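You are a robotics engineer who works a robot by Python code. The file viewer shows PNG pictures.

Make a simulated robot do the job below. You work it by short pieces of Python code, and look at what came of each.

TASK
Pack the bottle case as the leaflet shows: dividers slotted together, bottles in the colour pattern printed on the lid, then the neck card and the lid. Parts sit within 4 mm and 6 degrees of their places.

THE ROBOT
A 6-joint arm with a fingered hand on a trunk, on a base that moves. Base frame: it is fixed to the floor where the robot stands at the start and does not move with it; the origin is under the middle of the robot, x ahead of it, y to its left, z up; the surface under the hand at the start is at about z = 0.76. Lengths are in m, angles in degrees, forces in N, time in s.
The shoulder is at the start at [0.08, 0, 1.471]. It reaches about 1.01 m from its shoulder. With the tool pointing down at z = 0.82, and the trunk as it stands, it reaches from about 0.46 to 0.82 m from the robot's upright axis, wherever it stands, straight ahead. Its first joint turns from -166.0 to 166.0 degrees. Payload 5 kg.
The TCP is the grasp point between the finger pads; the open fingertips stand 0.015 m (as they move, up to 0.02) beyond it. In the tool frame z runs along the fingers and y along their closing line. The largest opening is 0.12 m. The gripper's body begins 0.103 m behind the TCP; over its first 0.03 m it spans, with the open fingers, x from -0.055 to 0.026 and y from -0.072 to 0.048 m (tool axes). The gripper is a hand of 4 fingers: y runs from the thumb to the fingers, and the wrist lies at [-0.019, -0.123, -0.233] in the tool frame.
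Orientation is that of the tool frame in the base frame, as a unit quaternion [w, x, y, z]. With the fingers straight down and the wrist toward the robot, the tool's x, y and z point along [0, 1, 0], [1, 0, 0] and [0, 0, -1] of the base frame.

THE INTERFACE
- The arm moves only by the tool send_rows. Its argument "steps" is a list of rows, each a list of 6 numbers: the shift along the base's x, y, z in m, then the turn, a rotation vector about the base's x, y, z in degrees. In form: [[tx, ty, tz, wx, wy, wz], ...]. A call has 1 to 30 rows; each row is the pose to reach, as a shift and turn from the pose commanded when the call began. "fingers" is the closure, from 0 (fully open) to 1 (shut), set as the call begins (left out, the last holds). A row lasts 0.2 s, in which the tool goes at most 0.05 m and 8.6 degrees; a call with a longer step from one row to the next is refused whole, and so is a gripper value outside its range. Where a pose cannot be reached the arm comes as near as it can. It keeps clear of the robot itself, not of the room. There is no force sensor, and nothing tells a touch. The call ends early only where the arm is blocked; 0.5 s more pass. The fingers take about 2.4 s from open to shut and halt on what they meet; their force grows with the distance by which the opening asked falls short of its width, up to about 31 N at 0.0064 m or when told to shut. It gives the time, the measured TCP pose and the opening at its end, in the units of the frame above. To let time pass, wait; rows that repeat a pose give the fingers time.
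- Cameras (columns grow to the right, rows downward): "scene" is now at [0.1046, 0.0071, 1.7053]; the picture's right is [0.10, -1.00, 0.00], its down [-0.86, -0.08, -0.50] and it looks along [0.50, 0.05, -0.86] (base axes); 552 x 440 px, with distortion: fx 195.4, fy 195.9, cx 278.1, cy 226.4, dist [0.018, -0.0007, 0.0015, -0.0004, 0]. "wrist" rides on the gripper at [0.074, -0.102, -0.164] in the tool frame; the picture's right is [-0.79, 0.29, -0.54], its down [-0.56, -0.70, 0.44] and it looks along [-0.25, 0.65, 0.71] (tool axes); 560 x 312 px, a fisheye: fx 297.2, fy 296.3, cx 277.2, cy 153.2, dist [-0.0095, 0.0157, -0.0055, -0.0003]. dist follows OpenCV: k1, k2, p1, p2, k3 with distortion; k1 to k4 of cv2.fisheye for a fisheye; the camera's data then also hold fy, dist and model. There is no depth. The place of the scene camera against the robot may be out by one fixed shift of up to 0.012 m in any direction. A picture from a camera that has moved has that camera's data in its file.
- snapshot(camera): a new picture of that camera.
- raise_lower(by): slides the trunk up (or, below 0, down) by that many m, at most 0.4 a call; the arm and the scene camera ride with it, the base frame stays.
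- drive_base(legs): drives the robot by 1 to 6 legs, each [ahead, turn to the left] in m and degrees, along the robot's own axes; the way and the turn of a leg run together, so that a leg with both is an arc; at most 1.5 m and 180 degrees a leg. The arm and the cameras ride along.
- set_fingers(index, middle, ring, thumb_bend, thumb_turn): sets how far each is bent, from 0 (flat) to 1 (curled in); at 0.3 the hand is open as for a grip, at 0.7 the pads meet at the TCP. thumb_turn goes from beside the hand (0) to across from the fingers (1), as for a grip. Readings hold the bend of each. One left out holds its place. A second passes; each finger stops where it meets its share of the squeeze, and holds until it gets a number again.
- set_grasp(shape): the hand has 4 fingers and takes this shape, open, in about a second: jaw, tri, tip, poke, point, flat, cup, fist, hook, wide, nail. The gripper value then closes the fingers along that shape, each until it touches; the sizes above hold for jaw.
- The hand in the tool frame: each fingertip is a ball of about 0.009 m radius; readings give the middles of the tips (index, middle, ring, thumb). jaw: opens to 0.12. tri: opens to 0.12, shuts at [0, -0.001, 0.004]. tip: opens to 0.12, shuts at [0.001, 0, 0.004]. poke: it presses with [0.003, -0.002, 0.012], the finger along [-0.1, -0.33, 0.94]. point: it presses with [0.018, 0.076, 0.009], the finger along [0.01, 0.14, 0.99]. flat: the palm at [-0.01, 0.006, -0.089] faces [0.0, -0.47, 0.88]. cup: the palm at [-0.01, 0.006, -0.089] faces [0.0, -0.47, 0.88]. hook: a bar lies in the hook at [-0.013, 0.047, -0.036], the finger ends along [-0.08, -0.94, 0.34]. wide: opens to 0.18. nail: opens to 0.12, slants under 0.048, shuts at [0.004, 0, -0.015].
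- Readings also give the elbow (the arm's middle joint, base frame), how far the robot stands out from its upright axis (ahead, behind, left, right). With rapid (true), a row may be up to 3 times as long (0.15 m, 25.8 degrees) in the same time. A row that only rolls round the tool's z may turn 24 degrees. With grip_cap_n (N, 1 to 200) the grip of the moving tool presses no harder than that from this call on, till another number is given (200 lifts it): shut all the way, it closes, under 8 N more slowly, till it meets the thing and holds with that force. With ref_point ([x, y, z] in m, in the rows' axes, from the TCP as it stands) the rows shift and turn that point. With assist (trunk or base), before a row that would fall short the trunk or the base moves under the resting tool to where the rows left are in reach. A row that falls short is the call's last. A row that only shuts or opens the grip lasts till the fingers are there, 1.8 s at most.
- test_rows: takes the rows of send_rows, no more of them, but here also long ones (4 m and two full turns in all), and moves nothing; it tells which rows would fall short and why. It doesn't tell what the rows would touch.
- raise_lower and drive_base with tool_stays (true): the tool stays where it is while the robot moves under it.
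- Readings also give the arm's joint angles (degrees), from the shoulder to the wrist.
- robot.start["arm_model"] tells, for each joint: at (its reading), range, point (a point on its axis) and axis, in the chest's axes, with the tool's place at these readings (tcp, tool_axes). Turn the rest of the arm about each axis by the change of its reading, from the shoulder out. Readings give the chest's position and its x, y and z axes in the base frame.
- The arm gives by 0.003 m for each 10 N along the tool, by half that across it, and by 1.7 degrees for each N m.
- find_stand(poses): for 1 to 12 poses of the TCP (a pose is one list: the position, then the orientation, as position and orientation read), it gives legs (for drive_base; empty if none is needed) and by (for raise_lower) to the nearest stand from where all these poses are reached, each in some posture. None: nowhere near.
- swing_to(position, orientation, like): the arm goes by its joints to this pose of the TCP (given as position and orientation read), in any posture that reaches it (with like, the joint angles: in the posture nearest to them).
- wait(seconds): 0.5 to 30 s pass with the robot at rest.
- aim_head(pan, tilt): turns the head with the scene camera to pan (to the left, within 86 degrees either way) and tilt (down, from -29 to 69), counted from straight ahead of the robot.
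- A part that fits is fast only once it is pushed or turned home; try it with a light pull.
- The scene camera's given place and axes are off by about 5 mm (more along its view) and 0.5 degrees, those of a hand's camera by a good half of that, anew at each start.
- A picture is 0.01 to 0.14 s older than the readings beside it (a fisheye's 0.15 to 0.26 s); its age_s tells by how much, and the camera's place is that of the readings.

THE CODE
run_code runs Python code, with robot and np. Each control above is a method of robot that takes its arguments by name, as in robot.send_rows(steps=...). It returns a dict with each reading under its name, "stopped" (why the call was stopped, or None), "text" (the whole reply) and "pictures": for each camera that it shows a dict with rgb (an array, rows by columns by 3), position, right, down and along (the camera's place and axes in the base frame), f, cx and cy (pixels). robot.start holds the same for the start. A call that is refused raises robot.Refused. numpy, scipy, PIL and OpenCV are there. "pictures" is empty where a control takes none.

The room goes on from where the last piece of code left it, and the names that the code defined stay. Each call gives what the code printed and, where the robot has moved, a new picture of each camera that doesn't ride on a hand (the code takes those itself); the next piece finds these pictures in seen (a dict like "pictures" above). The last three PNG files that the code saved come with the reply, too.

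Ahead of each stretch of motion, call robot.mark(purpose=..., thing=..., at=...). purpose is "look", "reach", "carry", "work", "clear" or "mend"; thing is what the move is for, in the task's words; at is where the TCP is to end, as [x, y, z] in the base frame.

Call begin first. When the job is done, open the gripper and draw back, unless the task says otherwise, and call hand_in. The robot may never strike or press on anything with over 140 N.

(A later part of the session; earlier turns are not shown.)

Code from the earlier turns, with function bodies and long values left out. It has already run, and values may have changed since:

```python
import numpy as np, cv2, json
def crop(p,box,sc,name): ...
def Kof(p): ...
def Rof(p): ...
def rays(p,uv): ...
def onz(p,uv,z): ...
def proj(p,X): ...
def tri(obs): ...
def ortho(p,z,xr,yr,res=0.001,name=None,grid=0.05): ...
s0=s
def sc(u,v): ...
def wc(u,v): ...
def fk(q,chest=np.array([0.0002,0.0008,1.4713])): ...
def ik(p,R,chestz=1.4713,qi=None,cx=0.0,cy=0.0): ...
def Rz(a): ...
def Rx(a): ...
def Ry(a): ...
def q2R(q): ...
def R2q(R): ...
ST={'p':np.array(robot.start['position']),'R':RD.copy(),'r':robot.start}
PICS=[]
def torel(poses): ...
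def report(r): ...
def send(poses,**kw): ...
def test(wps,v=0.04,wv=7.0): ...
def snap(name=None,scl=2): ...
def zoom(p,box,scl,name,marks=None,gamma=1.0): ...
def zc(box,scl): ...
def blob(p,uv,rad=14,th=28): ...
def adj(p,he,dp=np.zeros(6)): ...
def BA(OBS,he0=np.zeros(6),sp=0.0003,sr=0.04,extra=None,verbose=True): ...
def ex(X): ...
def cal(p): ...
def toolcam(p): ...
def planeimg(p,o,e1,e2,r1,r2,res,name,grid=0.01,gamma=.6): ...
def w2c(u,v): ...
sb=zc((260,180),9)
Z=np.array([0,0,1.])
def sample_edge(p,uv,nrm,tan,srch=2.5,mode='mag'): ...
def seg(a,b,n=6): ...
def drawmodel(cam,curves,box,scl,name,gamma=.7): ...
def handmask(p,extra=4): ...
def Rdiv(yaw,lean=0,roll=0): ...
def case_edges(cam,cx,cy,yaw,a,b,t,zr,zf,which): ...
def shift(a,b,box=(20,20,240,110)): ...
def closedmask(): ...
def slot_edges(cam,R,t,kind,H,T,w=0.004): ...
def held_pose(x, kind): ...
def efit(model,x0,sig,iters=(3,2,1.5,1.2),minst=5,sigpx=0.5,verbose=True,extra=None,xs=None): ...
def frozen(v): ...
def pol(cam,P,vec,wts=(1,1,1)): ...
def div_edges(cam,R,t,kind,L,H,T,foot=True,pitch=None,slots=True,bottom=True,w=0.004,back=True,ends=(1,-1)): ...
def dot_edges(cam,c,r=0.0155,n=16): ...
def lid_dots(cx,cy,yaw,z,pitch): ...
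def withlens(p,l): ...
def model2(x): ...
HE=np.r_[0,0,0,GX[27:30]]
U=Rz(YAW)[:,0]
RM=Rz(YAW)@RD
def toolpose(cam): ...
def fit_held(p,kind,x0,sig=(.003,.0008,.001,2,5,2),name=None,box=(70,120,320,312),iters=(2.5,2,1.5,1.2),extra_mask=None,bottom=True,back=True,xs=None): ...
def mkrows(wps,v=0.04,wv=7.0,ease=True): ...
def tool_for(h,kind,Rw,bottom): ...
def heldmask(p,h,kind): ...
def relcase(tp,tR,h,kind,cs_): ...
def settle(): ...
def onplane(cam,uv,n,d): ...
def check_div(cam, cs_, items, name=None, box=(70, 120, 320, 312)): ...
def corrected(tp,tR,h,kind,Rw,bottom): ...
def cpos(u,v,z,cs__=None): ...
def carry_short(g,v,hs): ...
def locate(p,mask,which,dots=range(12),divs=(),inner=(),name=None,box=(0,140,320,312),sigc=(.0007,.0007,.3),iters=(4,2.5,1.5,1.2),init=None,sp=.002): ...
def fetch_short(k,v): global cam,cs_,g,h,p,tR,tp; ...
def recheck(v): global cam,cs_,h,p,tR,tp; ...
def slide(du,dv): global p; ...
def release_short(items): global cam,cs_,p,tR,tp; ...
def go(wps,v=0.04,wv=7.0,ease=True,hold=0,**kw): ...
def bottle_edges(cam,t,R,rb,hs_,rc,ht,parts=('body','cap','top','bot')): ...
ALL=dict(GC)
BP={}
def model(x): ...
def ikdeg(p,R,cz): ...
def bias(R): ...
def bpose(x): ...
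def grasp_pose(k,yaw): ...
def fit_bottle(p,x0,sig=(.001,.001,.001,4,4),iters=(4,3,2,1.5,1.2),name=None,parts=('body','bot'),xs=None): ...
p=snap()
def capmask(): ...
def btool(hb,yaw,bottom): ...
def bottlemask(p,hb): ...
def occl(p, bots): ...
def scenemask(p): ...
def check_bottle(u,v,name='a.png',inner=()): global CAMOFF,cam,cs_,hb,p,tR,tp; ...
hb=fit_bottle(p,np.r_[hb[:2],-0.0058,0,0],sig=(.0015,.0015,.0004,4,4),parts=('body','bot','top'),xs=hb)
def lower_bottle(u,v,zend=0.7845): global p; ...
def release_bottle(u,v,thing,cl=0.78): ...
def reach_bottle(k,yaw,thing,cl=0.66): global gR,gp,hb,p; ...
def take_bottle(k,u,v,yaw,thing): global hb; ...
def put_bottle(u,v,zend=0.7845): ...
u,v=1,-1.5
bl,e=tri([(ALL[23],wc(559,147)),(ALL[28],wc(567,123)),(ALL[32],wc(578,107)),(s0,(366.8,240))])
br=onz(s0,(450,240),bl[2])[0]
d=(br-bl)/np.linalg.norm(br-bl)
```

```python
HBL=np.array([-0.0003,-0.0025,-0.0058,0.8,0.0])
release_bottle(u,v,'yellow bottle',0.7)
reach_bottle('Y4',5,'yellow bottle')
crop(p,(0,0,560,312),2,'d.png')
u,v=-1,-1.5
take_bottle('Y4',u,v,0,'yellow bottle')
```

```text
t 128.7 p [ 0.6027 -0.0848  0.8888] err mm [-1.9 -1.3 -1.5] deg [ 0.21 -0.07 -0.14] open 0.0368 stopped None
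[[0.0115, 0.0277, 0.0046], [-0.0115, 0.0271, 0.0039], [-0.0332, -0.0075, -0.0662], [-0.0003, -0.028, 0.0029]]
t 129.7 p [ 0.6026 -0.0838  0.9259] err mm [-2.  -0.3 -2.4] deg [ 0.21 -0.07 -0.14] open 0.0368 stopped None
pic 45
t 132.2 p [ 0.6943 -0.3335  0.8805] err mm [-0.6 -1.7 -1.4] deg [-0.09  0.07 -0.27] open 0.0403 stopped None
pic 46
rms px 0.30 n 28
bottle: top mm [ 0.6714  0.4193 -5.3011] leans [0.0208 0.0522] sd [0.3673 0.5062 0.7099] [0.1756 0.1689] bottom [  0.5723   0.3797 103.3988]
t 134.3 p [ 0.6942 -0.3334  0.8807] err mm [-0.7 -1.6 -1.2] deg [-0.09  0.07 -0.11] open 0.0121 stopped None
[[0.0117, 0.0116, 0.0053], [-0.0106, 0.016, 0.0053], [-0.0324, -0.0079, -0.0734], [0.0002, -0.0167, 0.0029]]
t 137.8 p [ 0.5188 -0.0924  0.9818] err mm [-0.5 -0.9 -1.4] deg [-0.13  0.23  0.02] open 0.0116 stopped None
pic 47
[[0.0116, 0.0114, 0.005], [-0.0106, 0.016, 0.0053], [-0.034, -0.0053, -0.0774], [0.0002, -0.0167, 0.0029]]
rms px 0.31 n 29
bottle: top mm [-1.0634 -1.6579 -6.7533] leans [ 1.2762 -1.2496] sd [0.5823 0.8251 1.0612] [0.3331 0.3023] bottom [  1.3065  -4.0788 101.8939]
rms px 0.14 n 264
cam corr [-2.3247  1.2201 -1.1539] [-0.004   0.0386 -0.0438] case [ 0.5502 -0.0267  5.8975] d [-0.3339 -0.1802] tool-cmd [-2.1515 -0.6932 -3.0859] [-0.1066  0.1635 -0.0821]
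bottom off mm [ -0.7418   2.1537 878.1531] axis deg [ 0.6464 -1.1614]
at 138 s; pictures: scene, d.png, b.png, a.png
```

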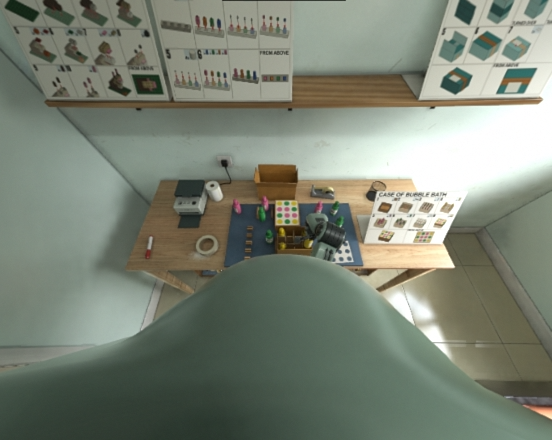

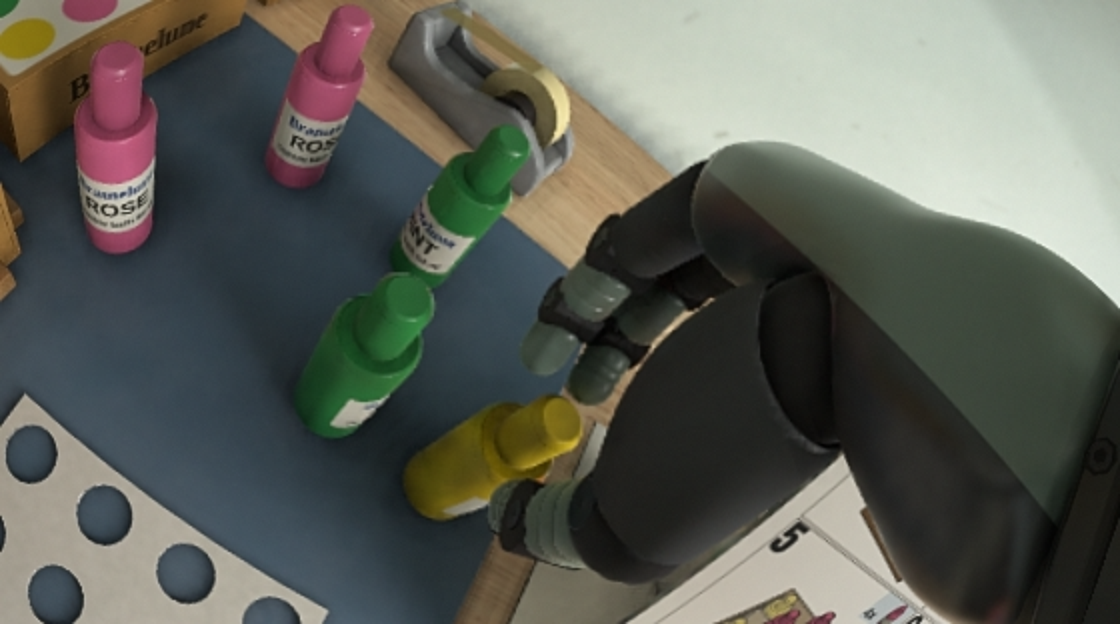

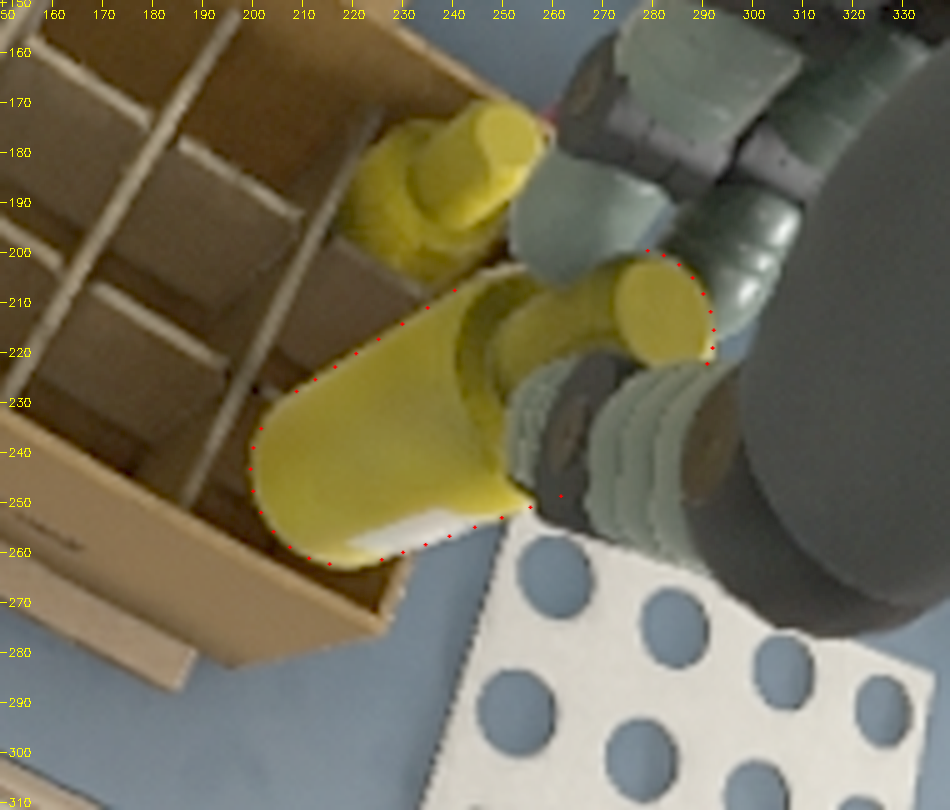

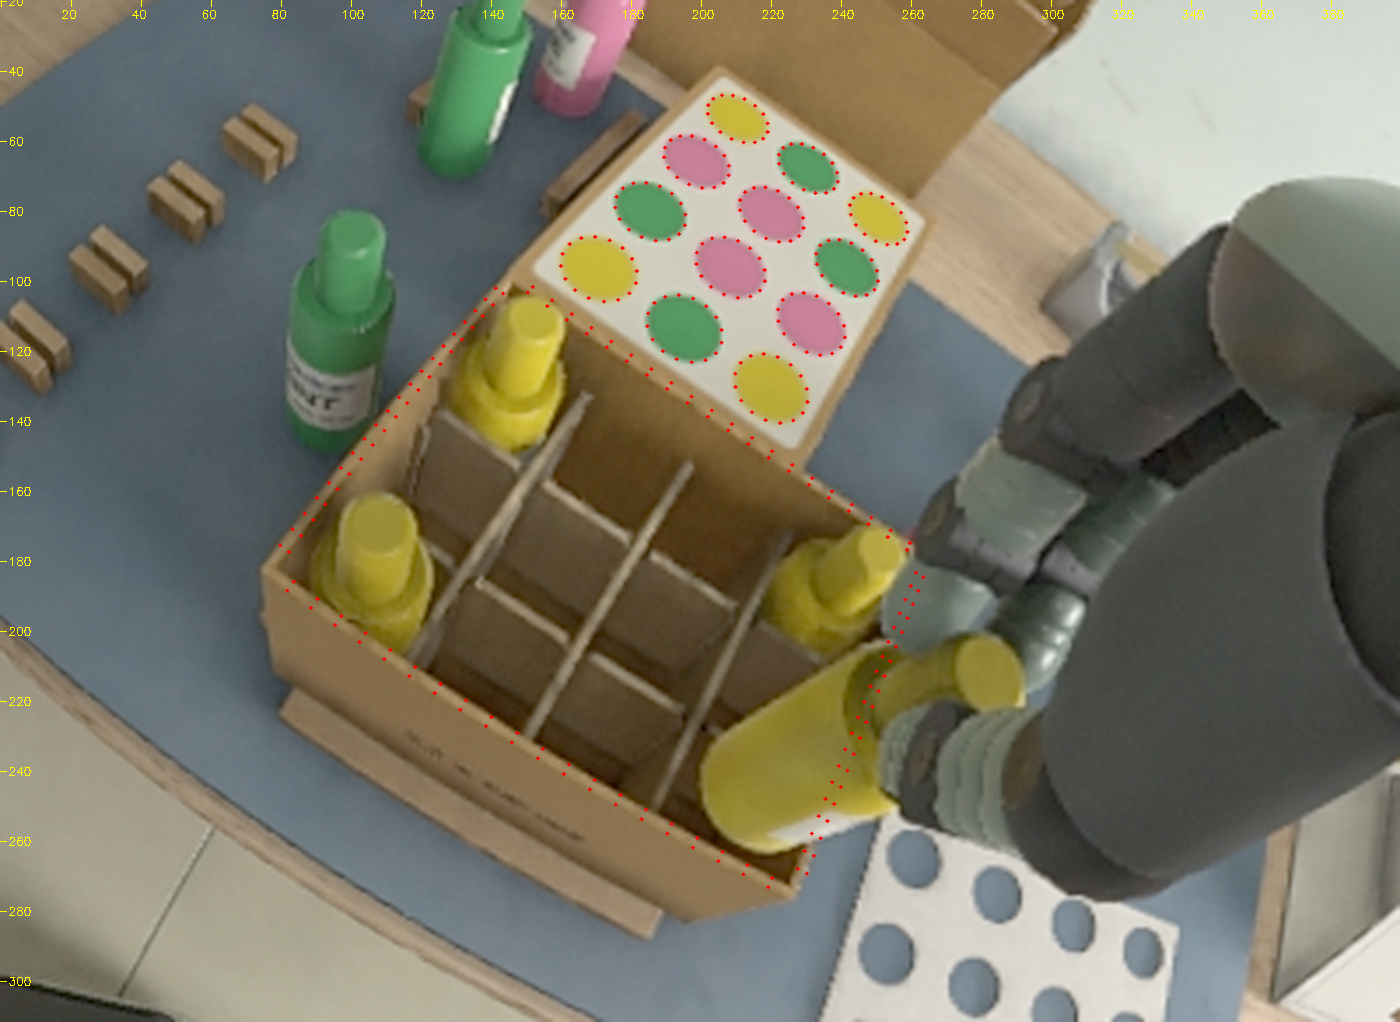

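```python
put_bottle(u,v)
release_bottle(u,v,'yellow bottle',0.7)
reach_bottle('P4',0,'pink bottle')
u,v=1,-0.5
take_bottle('P4',u,v,0,'pink bottle')
```

```text
t 141.1 p [ 0.5183 -0.0928  0.8888] err mm [-0.6 -1.2 -0.7] deg [ 0.04 -0.03 -0.07] open 0.0119 stopped None
pic 48
rms px 0.30 n 7
bottle: top mm [-1.2378 -1.6474 -7.0516] leans [ 1.27  -1.254] sd [1.0778 1.4226 2.013 ] [0.4997 0.4996] bottom [  1.1405  -4.0565 101.5957]
cap moved px 0.45
t 142.6 p [ 0.5183 -0.0929  0.8886] err mm [-0.6 -1.3 -0.9] deg [ 0.04 -0.03 -0.07] open 0.0362 stopped None
[[0.0116, 0.027, 0.0049], [-0.0121, 0.0274, 0.0056], [-0.0331, -0.0077, -0.0668], [0.0006, -0.0281, 0.0029]]
t 143.6 p [ 0.5161 -0.0935  0.9254] err mm [-2.8 -1.9 -2.1] deg [ 0.12 -0.11 -0.07] open 0.0366 stopped None
pic 49
t 145.4 p [ 0.6752 -0.1258  0.8804] err mm [-1.  -1.3 -1.5] deg [ 0.08  0.09 -0.07] open 0.0399 stopped None
pic 50
rms px 0.32 n 28
bottle: top mm [ 0.0815 -2.2771 -6.4615] leans [0.0425 0.0265] sd [0.3702 0.533  0.7579] [0.1751 0.1612] bottom [  0.0312  -2.3576 102.2384]
t 146.9 p [ 0.675  -0.1256  0.8807] err mm [-1.2 -1.1 -1.2] deg [ 0.    0.   -0.07] open 0.0105 stopped None
[[0.0113, 0.0099, 0.0053], [-0.0118, 0.013, 0.0054], [-0.0323, -0.0091, -0.0655], [0.0, -0.0214, 0.004]]
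t 149.4 p [ 0.5961 -0.0431  0.9824] err mm [-2.2 -1.7 -0.8] deg [-0.05  0.15 -0.14] open 0.0104 stopped None
pic 51
[[0.0108, 0.0102, 0.0048], [-0.012, 0.014, 0.0048], [-0.0325, -0.0042, -0.0785], [0.0001, -0.0178, 0.0032]]
rms px 0.33 n 29
bottle: top mm [-1.3216 -3.3727 -6.2409] leans [ 1.3915 -1.8058] sd [0.5194 0.603  0.7607] [0.2821 0.2974] bottom [  2.1027  -6.0123 102.3731]
rms px 0.14 n 258
cam corr [ 0.6808  0.8556 -0.5594] [-0.0451  0.009   0.0406] case [ 0.5503 -0.0266  5.8969] d [-0.2431 -0.0999] tool-cmd [-1.8255 -0.9768 -2.7702] [ 0.198   0.186  -0.2417]
bottom off mm [ -2.4832   2.9765 877.9783] axis deg [ 0.7459 -2.0245]
at 150 s; pictures: scene, c.png, b.png, a.png
```

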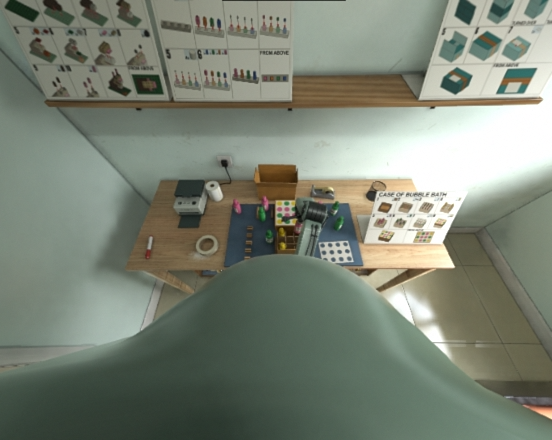

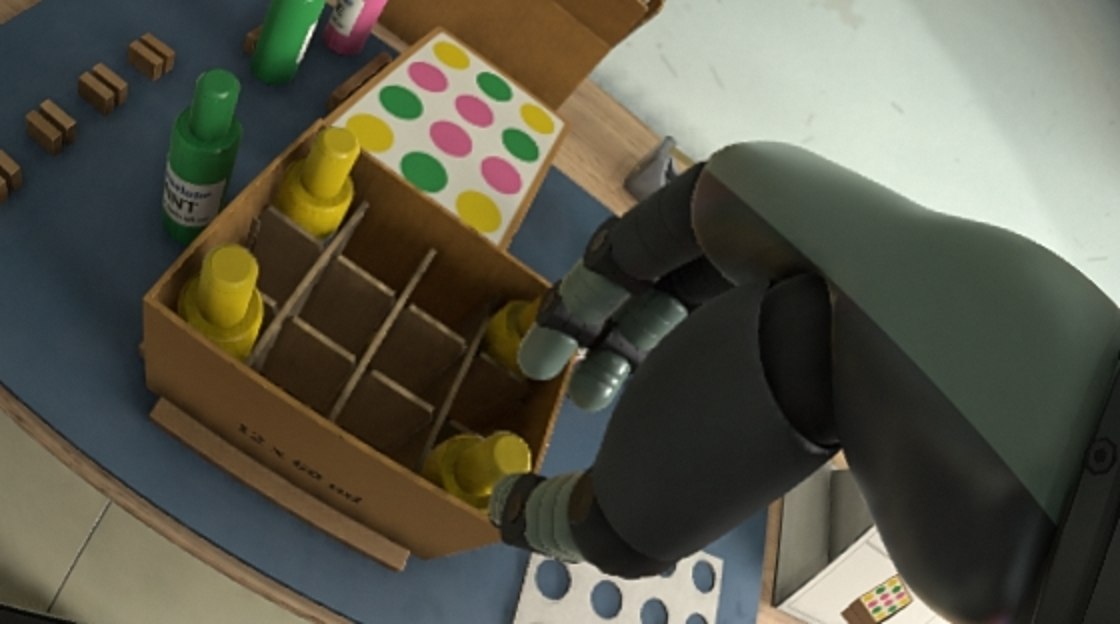

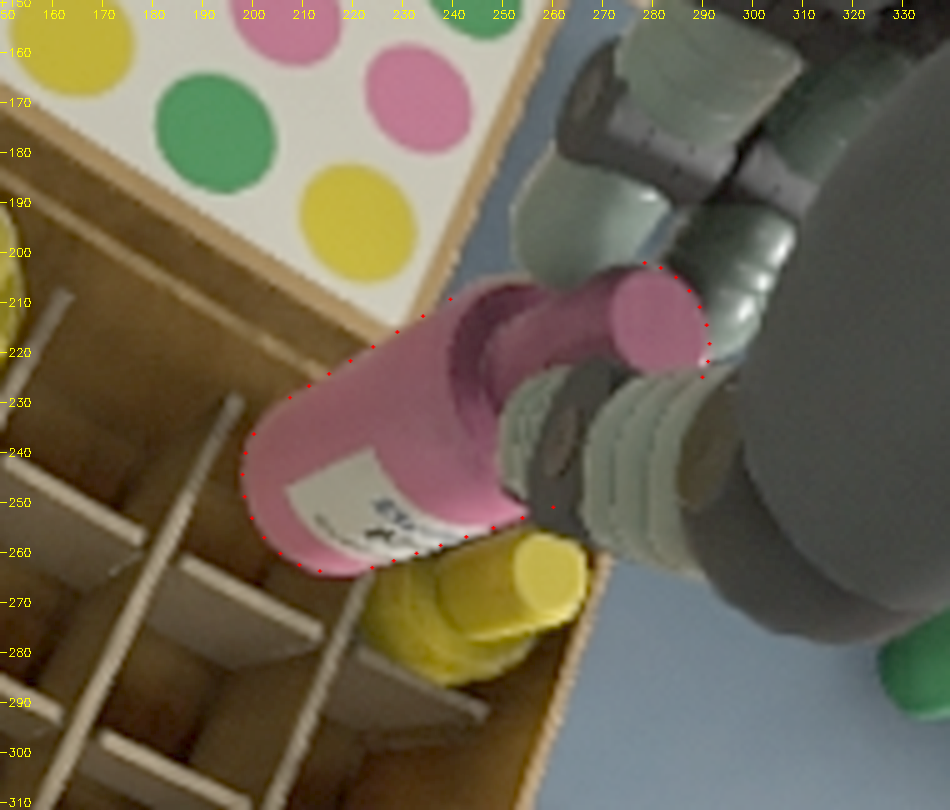

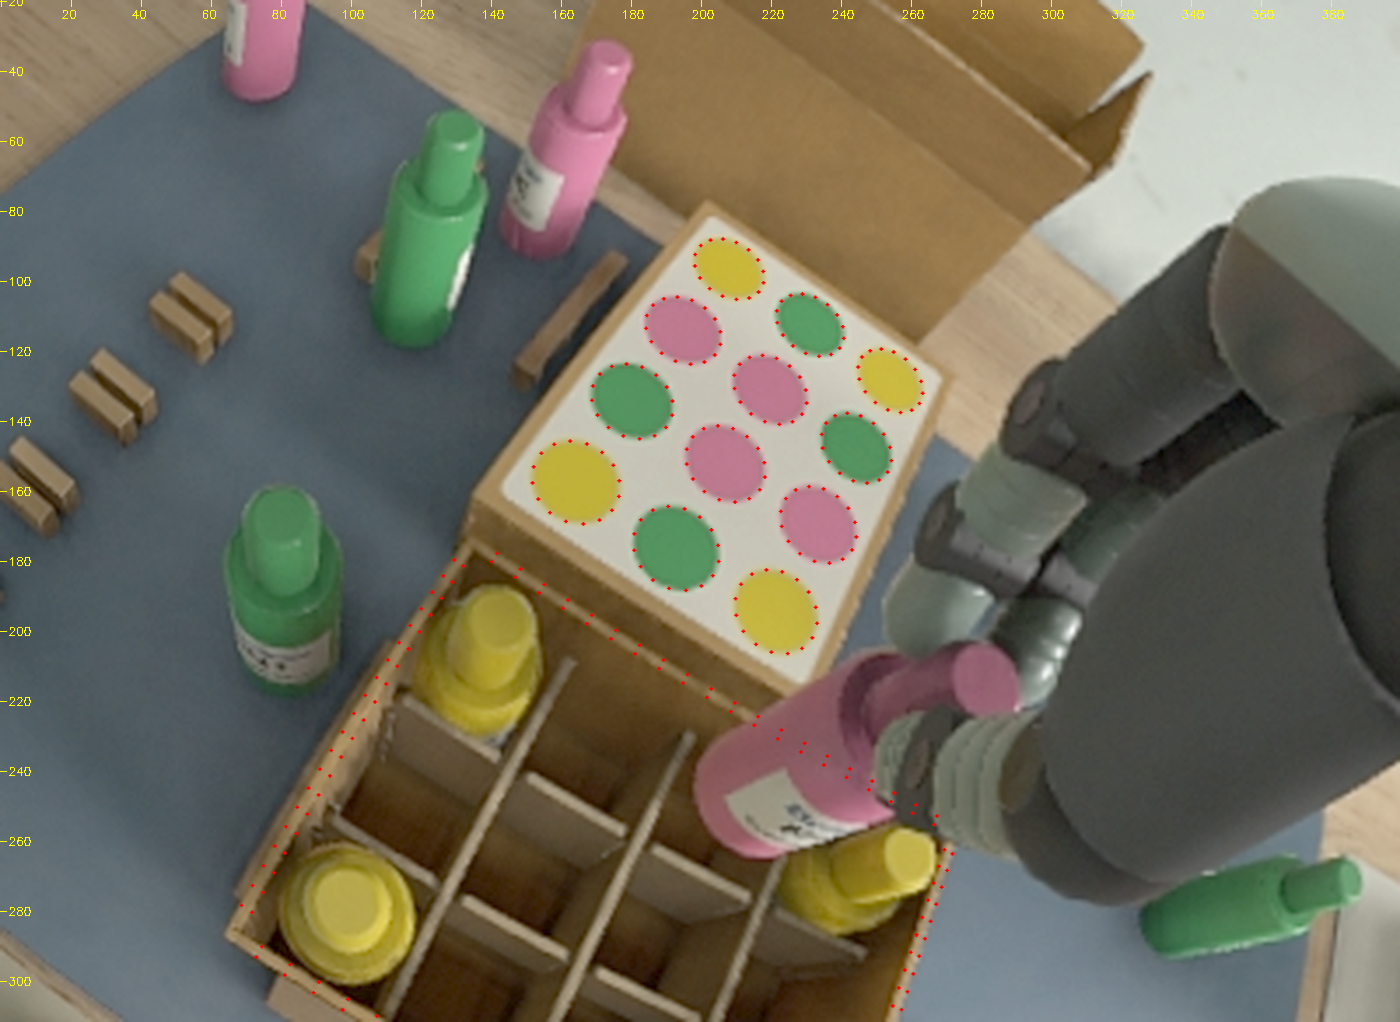

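```python
HBL=np.array([-0.0008,-0.0025,-0.0060,1.1,-0.8])
put_bottle(u,v)
release_bottle(u,v,'pink bottle',0.72)
reach_bottle('P3',0,'pink bottle')
u,v=0,-0.5
take_bottle('P3',u,v,0,'pink bottle')
```

```text
t 152.7 p [ 0.5969 -0.0413  0.8878] err mm [-2.4 -0.6 -2. ] deg [ 0.33 -0.12 -0.15] open 0.0104 stopped None
pic 52
rms px 0.11 n 6
bottle: top mm [-1.6212 -3.4793 -6.3231] leans [ 1.3855 -1.8013] sd [1.0755 1.4181 2.0515] [0.4998 0.4996] bottom [  1.7947  -6.1076 102.2914]
cap moved px 0.49
t 154.4 p [ 0.5966 -0.0409  0.8876] err mm [-2.7 -0.2 -2.2] deg [ 0.33 -0.12 -0.15] open 0.0351 stopped None
[[0.0115, 0.0252, 0.0047], [-0.0114, 0.0264, 0.004], [-0.0328, -0.0085, -0.0668], [0.0004, -0.0262, 0.0032]]
t 155.4 p [ 0.5965 -0.0411  0.9251] err mm [-2.8 -0.4 -2.7] deg [ 0.25 -0.2  -0.15] open 0.0351 stopped None
pic 53
t 157.5 p [ 0.7772 -0.1579  0.879 ] err mm [-1.8 -2.9 -2.9] deg [ 0.08  0.09 -0.14] open 0.0407 stopped None
pic 54
rms px 0.26 n 28
bottle: top mm [ 2.0995 -0.6895 -4.0875] leans [-0.2797 -0.0597] sd [0.4566 0.8012 1.0564] [0.3003 0.1733] bottom [  2.2127  -0.1589 104.6111]
t 159.2 p [ 0.777  -0.1577  0.8786] err mm [-2.  -2.7 -3.3] deg [ 0.09 -0.08 -0.14] open 0.0131 stopped None
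[[0.0113, 0.0114, 0.0056], [-0.0114, 0.0151, 0.0048], [-0.0324, -0.0078, -0.0671], [-0.0001, -0.0183, 0.0032]]
t 162.2 p [ 0.5547 -0.0455  0.9824] err mm [-2.  -0.3 -0.6] deg [0.08 0.33 0.02] open 0.0116 stopped None
pic 55
[[0.0109, 0.0104, 0.005], [-0.0121, 0.0135, 0.0036], [-0.033, -0.0052, -0.078], [-0.0001, -0.0183, 0.0032]]
rms px 0.30 n 28
bottle: top mm [-1.622 -2.735 -6.74 ] leans [ 0.6847 -0.4605] sd [0.5352 0.716  0.9251] [0.2957 0.2777] bottom [ -0.7485  -4.0341 101.9487]
rms px 0.16 n 266
cam corr [-1.1871  0.8872  0.5389] [-0.0821  0.0866  0.0597] case [ 0.5502 -0.0266  5.8277] d [-0.3876 -0.1157] tool-cmd [-2.6792  0.2644 -1.9394] [ 0.1591  0.2456 -0.0891]
bottom off mm [ -0.5251   0.4309 879.0314] axis deg [-0.1867  0.1567]
at 163 s; pictures: scene, c.png, b.png, a.png
```

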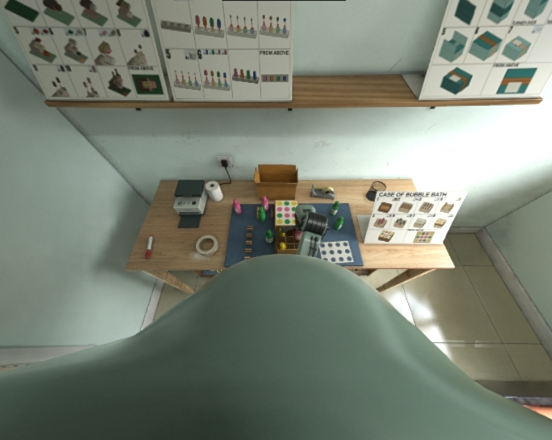

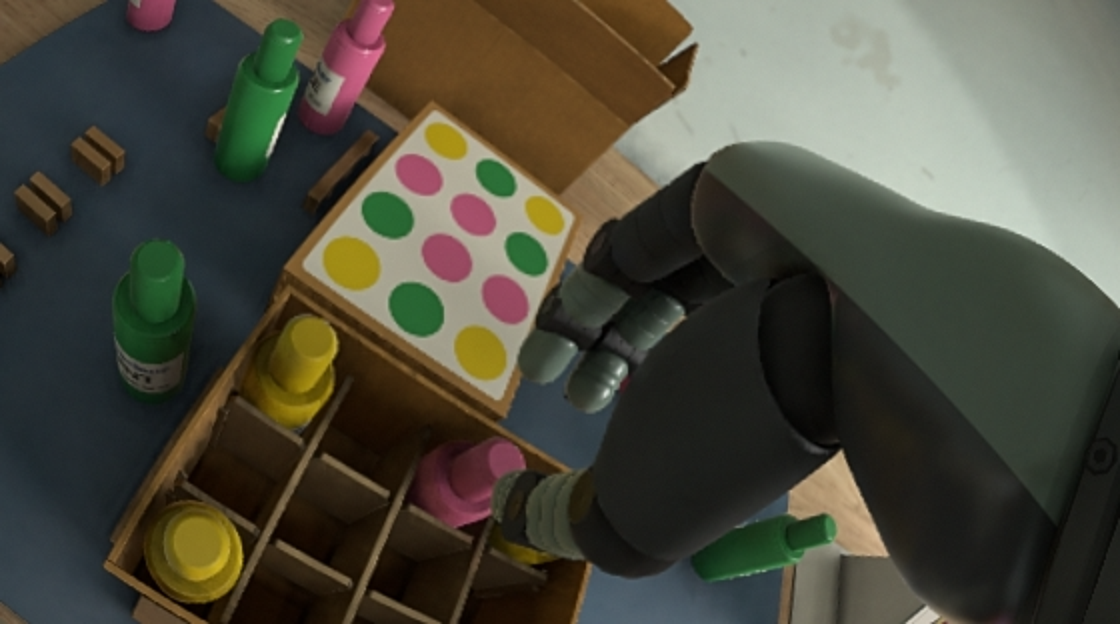

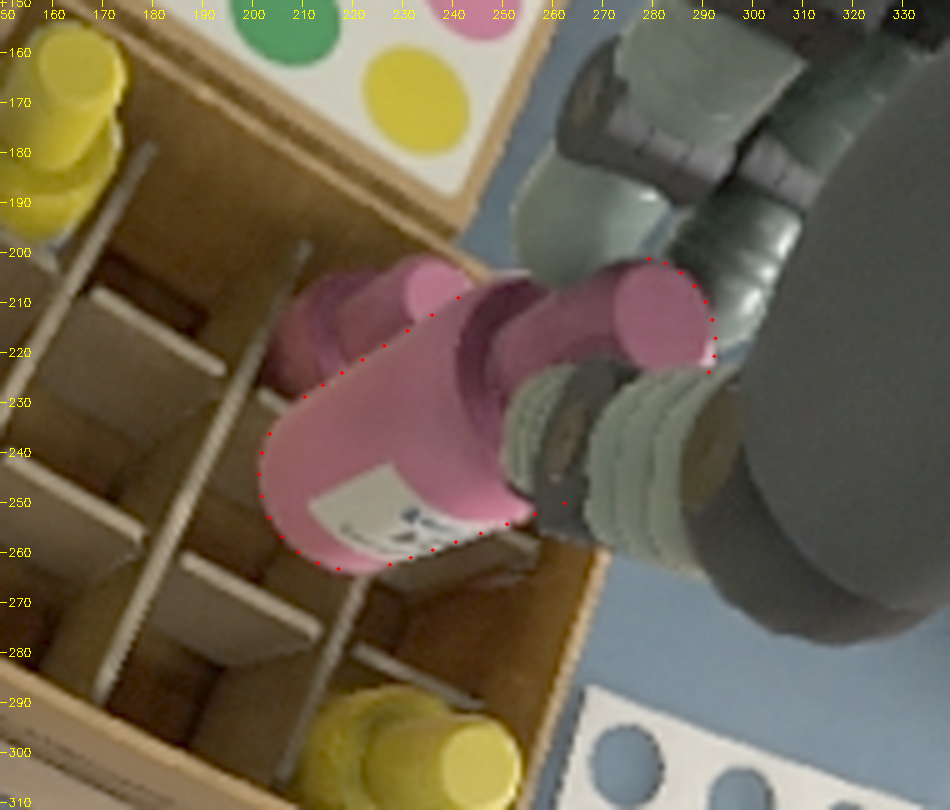

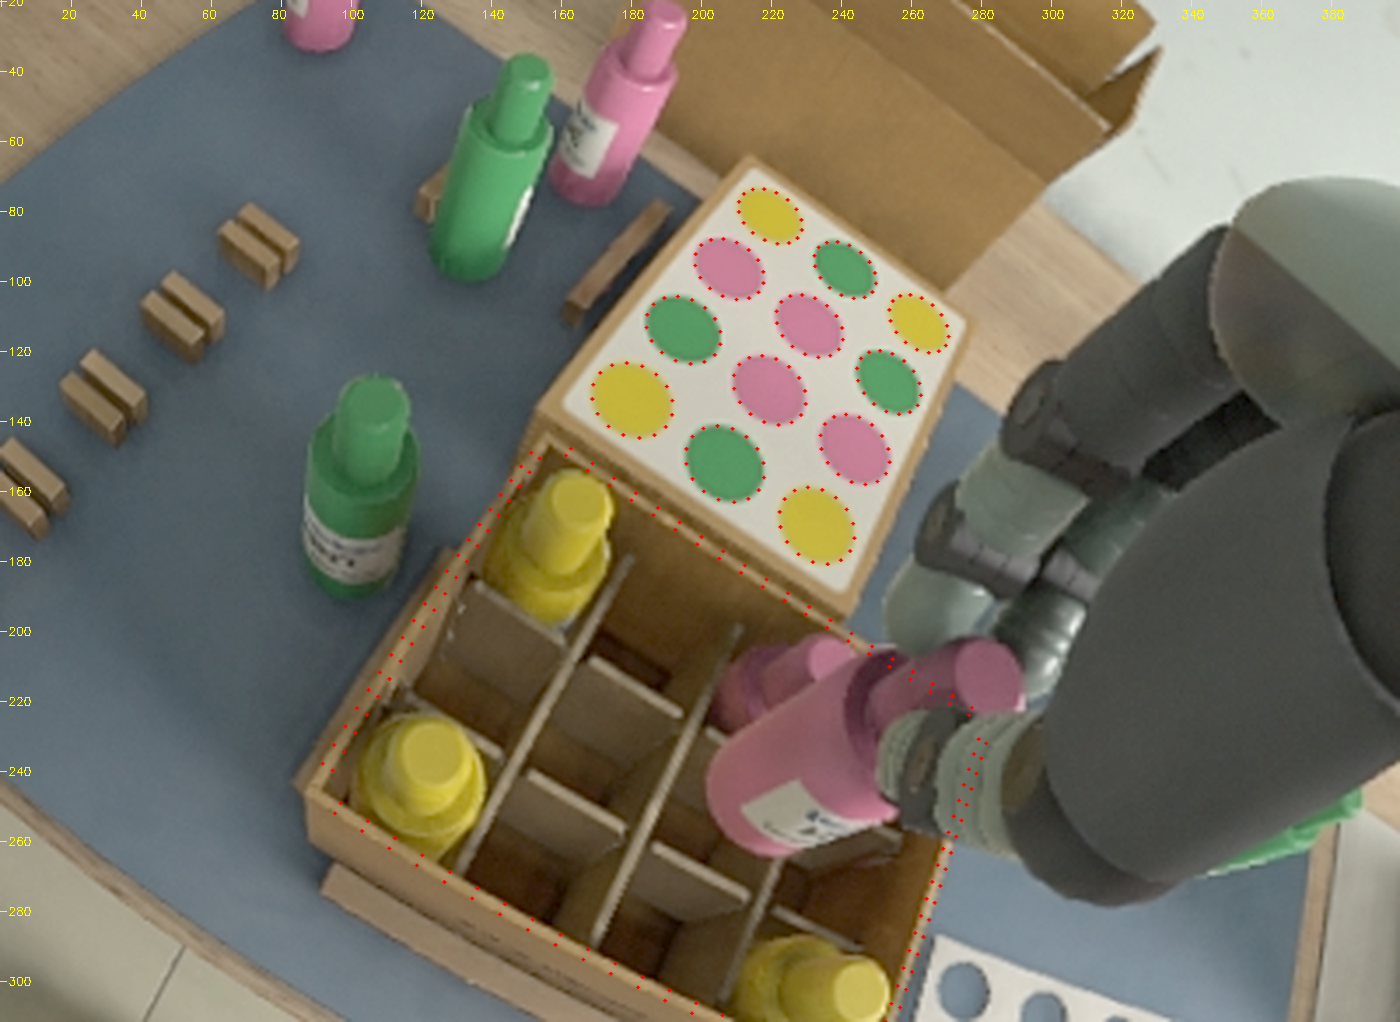

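```python
put_bottle(u,v)
release_bottle(u,v,'pink bottle',0.82)
zoom(PICS[39],(170,0,380,130),5,'a.png'); zoom(PICS[0],(60,0,280,180),4.5,'b.png'); zoom(PICS[38],(150,0,420,170),4,'c.png')
```

```text
t 165.8 p [ 0.5569 -0.0459  0.8863] err mm [-0.7 -0.1 -2.1] deg [0.1  0.14 0.02] open 0.0116 stopped None
pic 56
rms px 0.38 n 6
bottle: top mm [-1.7392 -2.7923 -6.7416] leans [ 0.6783 -0.4691] sd [1.0874 1.4238 2.0298] [0.4999 0.4997] bottom [ -0.8493  -4.0791 101.9471]
cap moved px 0.19
t 167.2 p [ 0.5566 -0.046   0.8861] err mm [-1.  -0.2 -2.3] deg [-0.06  0.13  0.02] open 0.02 stopped None
[[0.0103, 0.0155, 0.0056], [-0.0123, 0.0203, 0.0038], [-0.033, -0.0052, -0.078], [0.0001, -0.0212, 0.0032]]
t 168.3 p [ 0.5571 -0.0462  0.925 ] err mm [-0.5 -0.4 -1.4] deg [0.03 0.05 0.02] open 0.0217 stopped None
pic 57
at 168 s; pictures: scene, a.png, b.png, c.png
```

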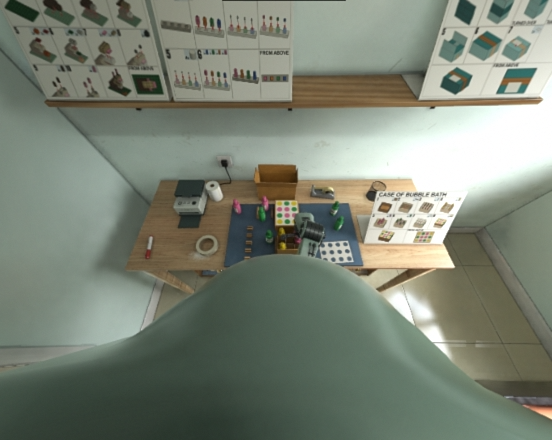

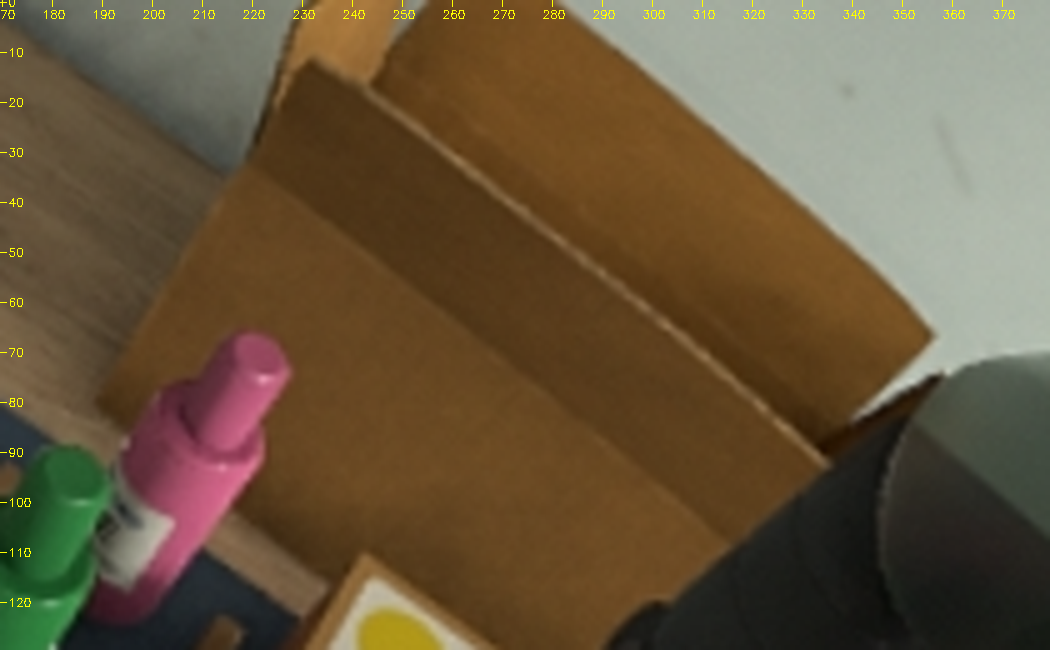

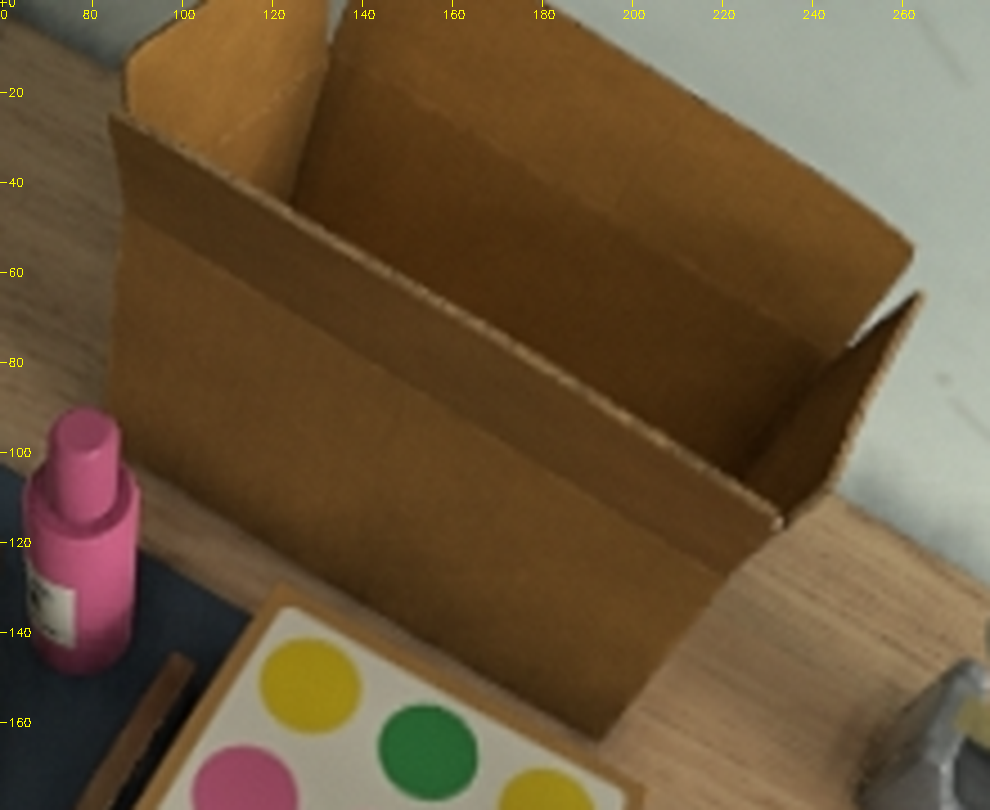

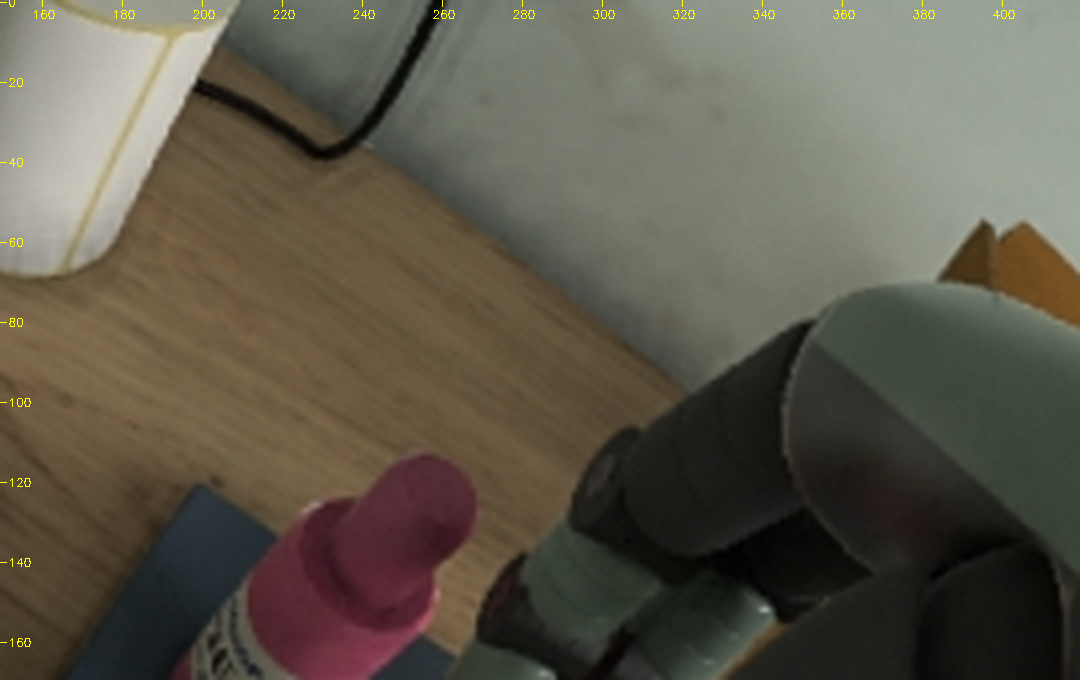

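```python
c39=adj(PICS[39],HE,np.r_[0.001,0.0006,0.0006,0,0,0])
for o in ([(c39,(231,12)),(ALL[0],(84.5,25))],[(c39,(219.5,32)),(ALL[0],(87,46))]):
    X,e=tri(o); print(X,e,'U from P2',(X-BP['P2'])@U)
print((np.array([0.8588,-0.0212,0])-BP['P2'])@U, (onz(ALL[0],(193,163.5),0.774)[0]-BP['P2'])@U)
for yaw in (-30,-45,-55):
    print(yaw,[ikdeg(BP['P2']+Z*z,Rz(yaw)@RM,1.511) for z in (0.88,1.005)])
```

```text
[0.8388 0.204  0.9338] [array([-0. , -0.2]), array([0.1, 0.2])] U from P2 0.061094117931966736
[0.8511 0.2048 0.8873] [array([-0. , -0.2]), array([0.1, 0.2])] U from P2 0.0733672384381035
0.058130452829847155 0.06590708233698908
-30 [(array([-18.,  39.,  39., -30., -53.,  55.]), np.float64(0.0)), (array([-18.,  36.,  66., -25., -74.,  43.]), np.float64(0.0))]
-45 [(array([-20.,  48.,  22., -39., -56.,  78.]), np.float64(0.0)), (array([-20.,  40.,  59., -32., -80.,  60.]), np.float64(0.0))]
-55 [(array([-21.,  53.,  12., -42., -57.,  91.]), np.float64(0.045)), (array([-21.,  44.,  52., -35., -83.,  71.]), np.float64(0.0))]
at 168 s; pictures: none, as the robot has not moved
```

```python
reach_bottle('P2',-40,'pink bottle',cl=0.71)
crop(p,(0,0,560,312),2,'a.png'); crop(PICS[57],(0,0,560,312),2,'b.png')
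```

```text
t 171.1 p [0.7855 0.1565 0.882 ] err mm [-1.  -0.8  0.1] deg [ 0.05 -0.1   0.13] open 0.034 stopped None
pic 58
rms px 0.27 n 29
bottle: top mm [ 1.0686 -3.0961 -6.3035] leans [-0.1482 -0.1199] sd [0.3939 0.5505 0.7521] [0.2084 0.1851] bottom [  1.2961  -2.8151 102.3959]
at 171 s; pictures: scene, a.png, b.png
```

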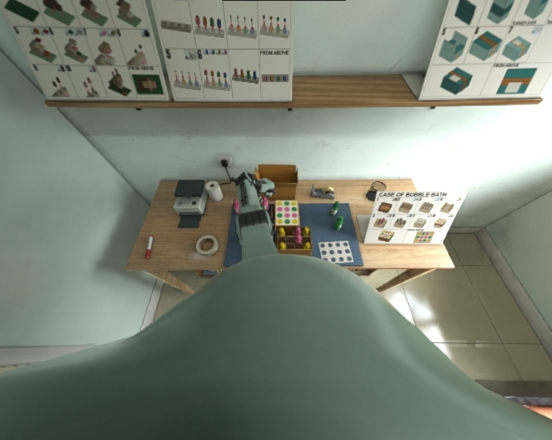

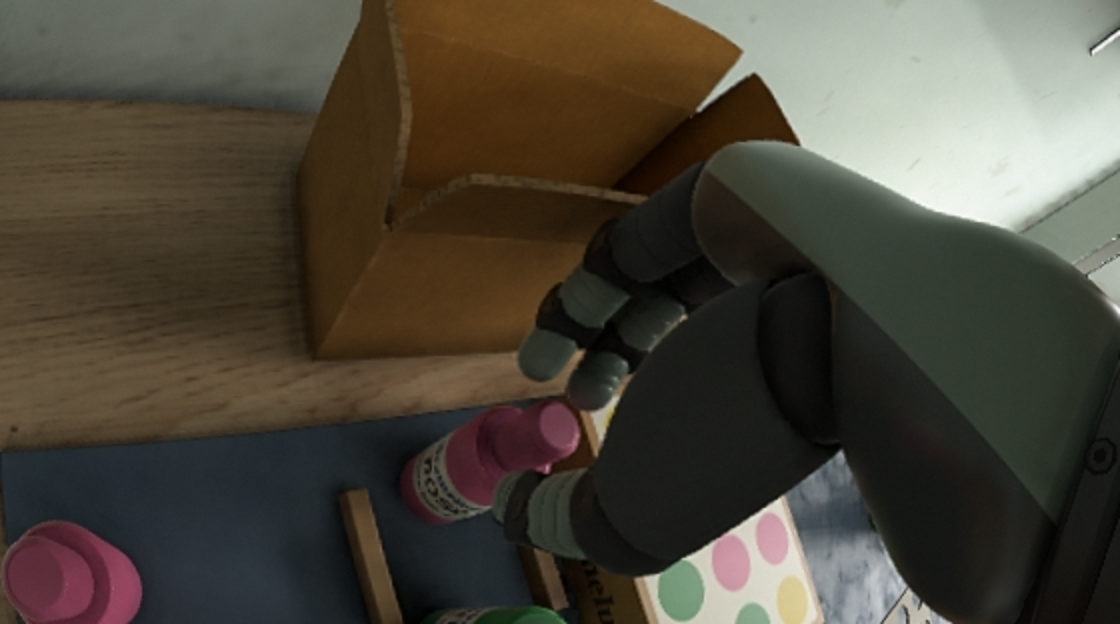

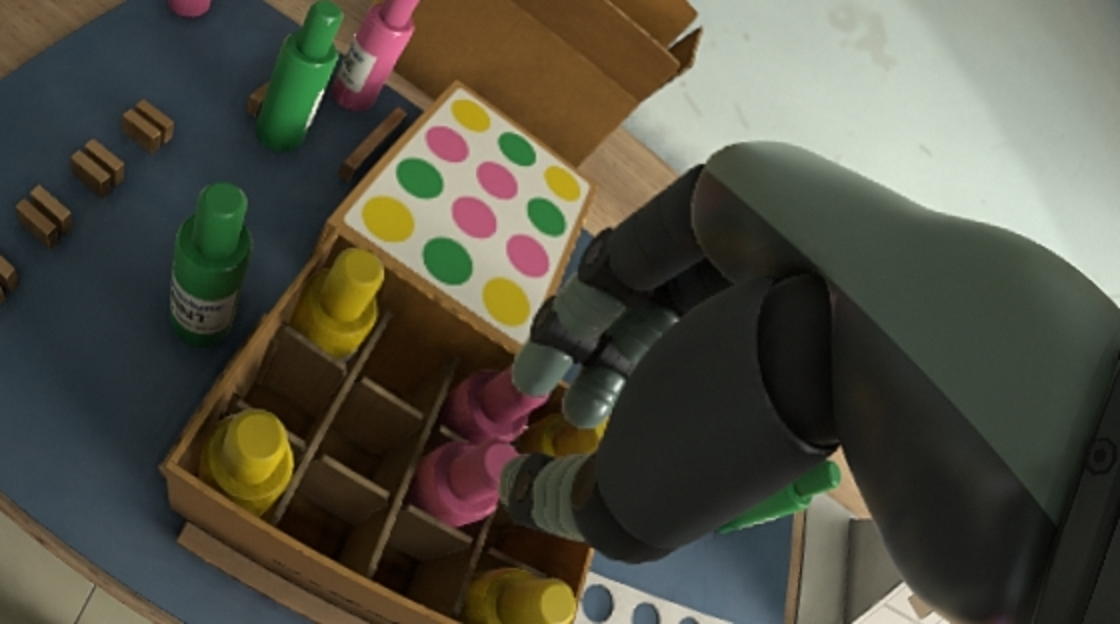

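```python
u,v=0,0.5
take_bottle('P2',u,v,0,'pink bottle')
```

```text
t 172.8 p [0.785  0.1565 0.882 ] err mm [-1.5 -0.8  0.1] deg [0.1  0.05 0.13] open 0.0117 stopped None
[[0.0115, 0.0119, 0.0043], [-0.012, 0.0154, 0.0044], [-0.0326, -0.0082, -0.0709], [0.0, -0.0177, 0.0029]]
t 176.1 p [ 0.5498 -0.0047  0.9808] err mm [-2.5 -1.1 -2.2] deg [ 0.18 -0.07 -0.14] open 0.0126 stopped None
pic 59
[[0.0115, 0.0119, 0.0043], [-0.011, 0.0144, 0.004], [-0.0328, -0.0042, -0.0777], [0.0006, -0.0164, 0.0029]]
rms px 0.32 n 29
bottle: top mm [ 0.3091 -2.493  -6.3212] leans [1.5853 0.9345] sd [0.4667 0.5549 0.7048] [0.2531 0.2729] bottom [ -1.4631  -5.5002 102.3227]
rms px 0.15 n 193
cam corr [-0.8784  1.3546 -1.0414] [0.0082 0.0242 0.0347] case [ 0.5502 -0.0266  5.939 ] d [-0.3358 -0.1013] tool-cmd [-2.3725  0.1961 -2.2219] [ 0.227   0.0026 -0.0938]
bottom off mm [ -1.428   -0.3151 878.3424] axis deg [0.4709 1.5059]
at 177 s; pictures: scene, b.png, a.png
```

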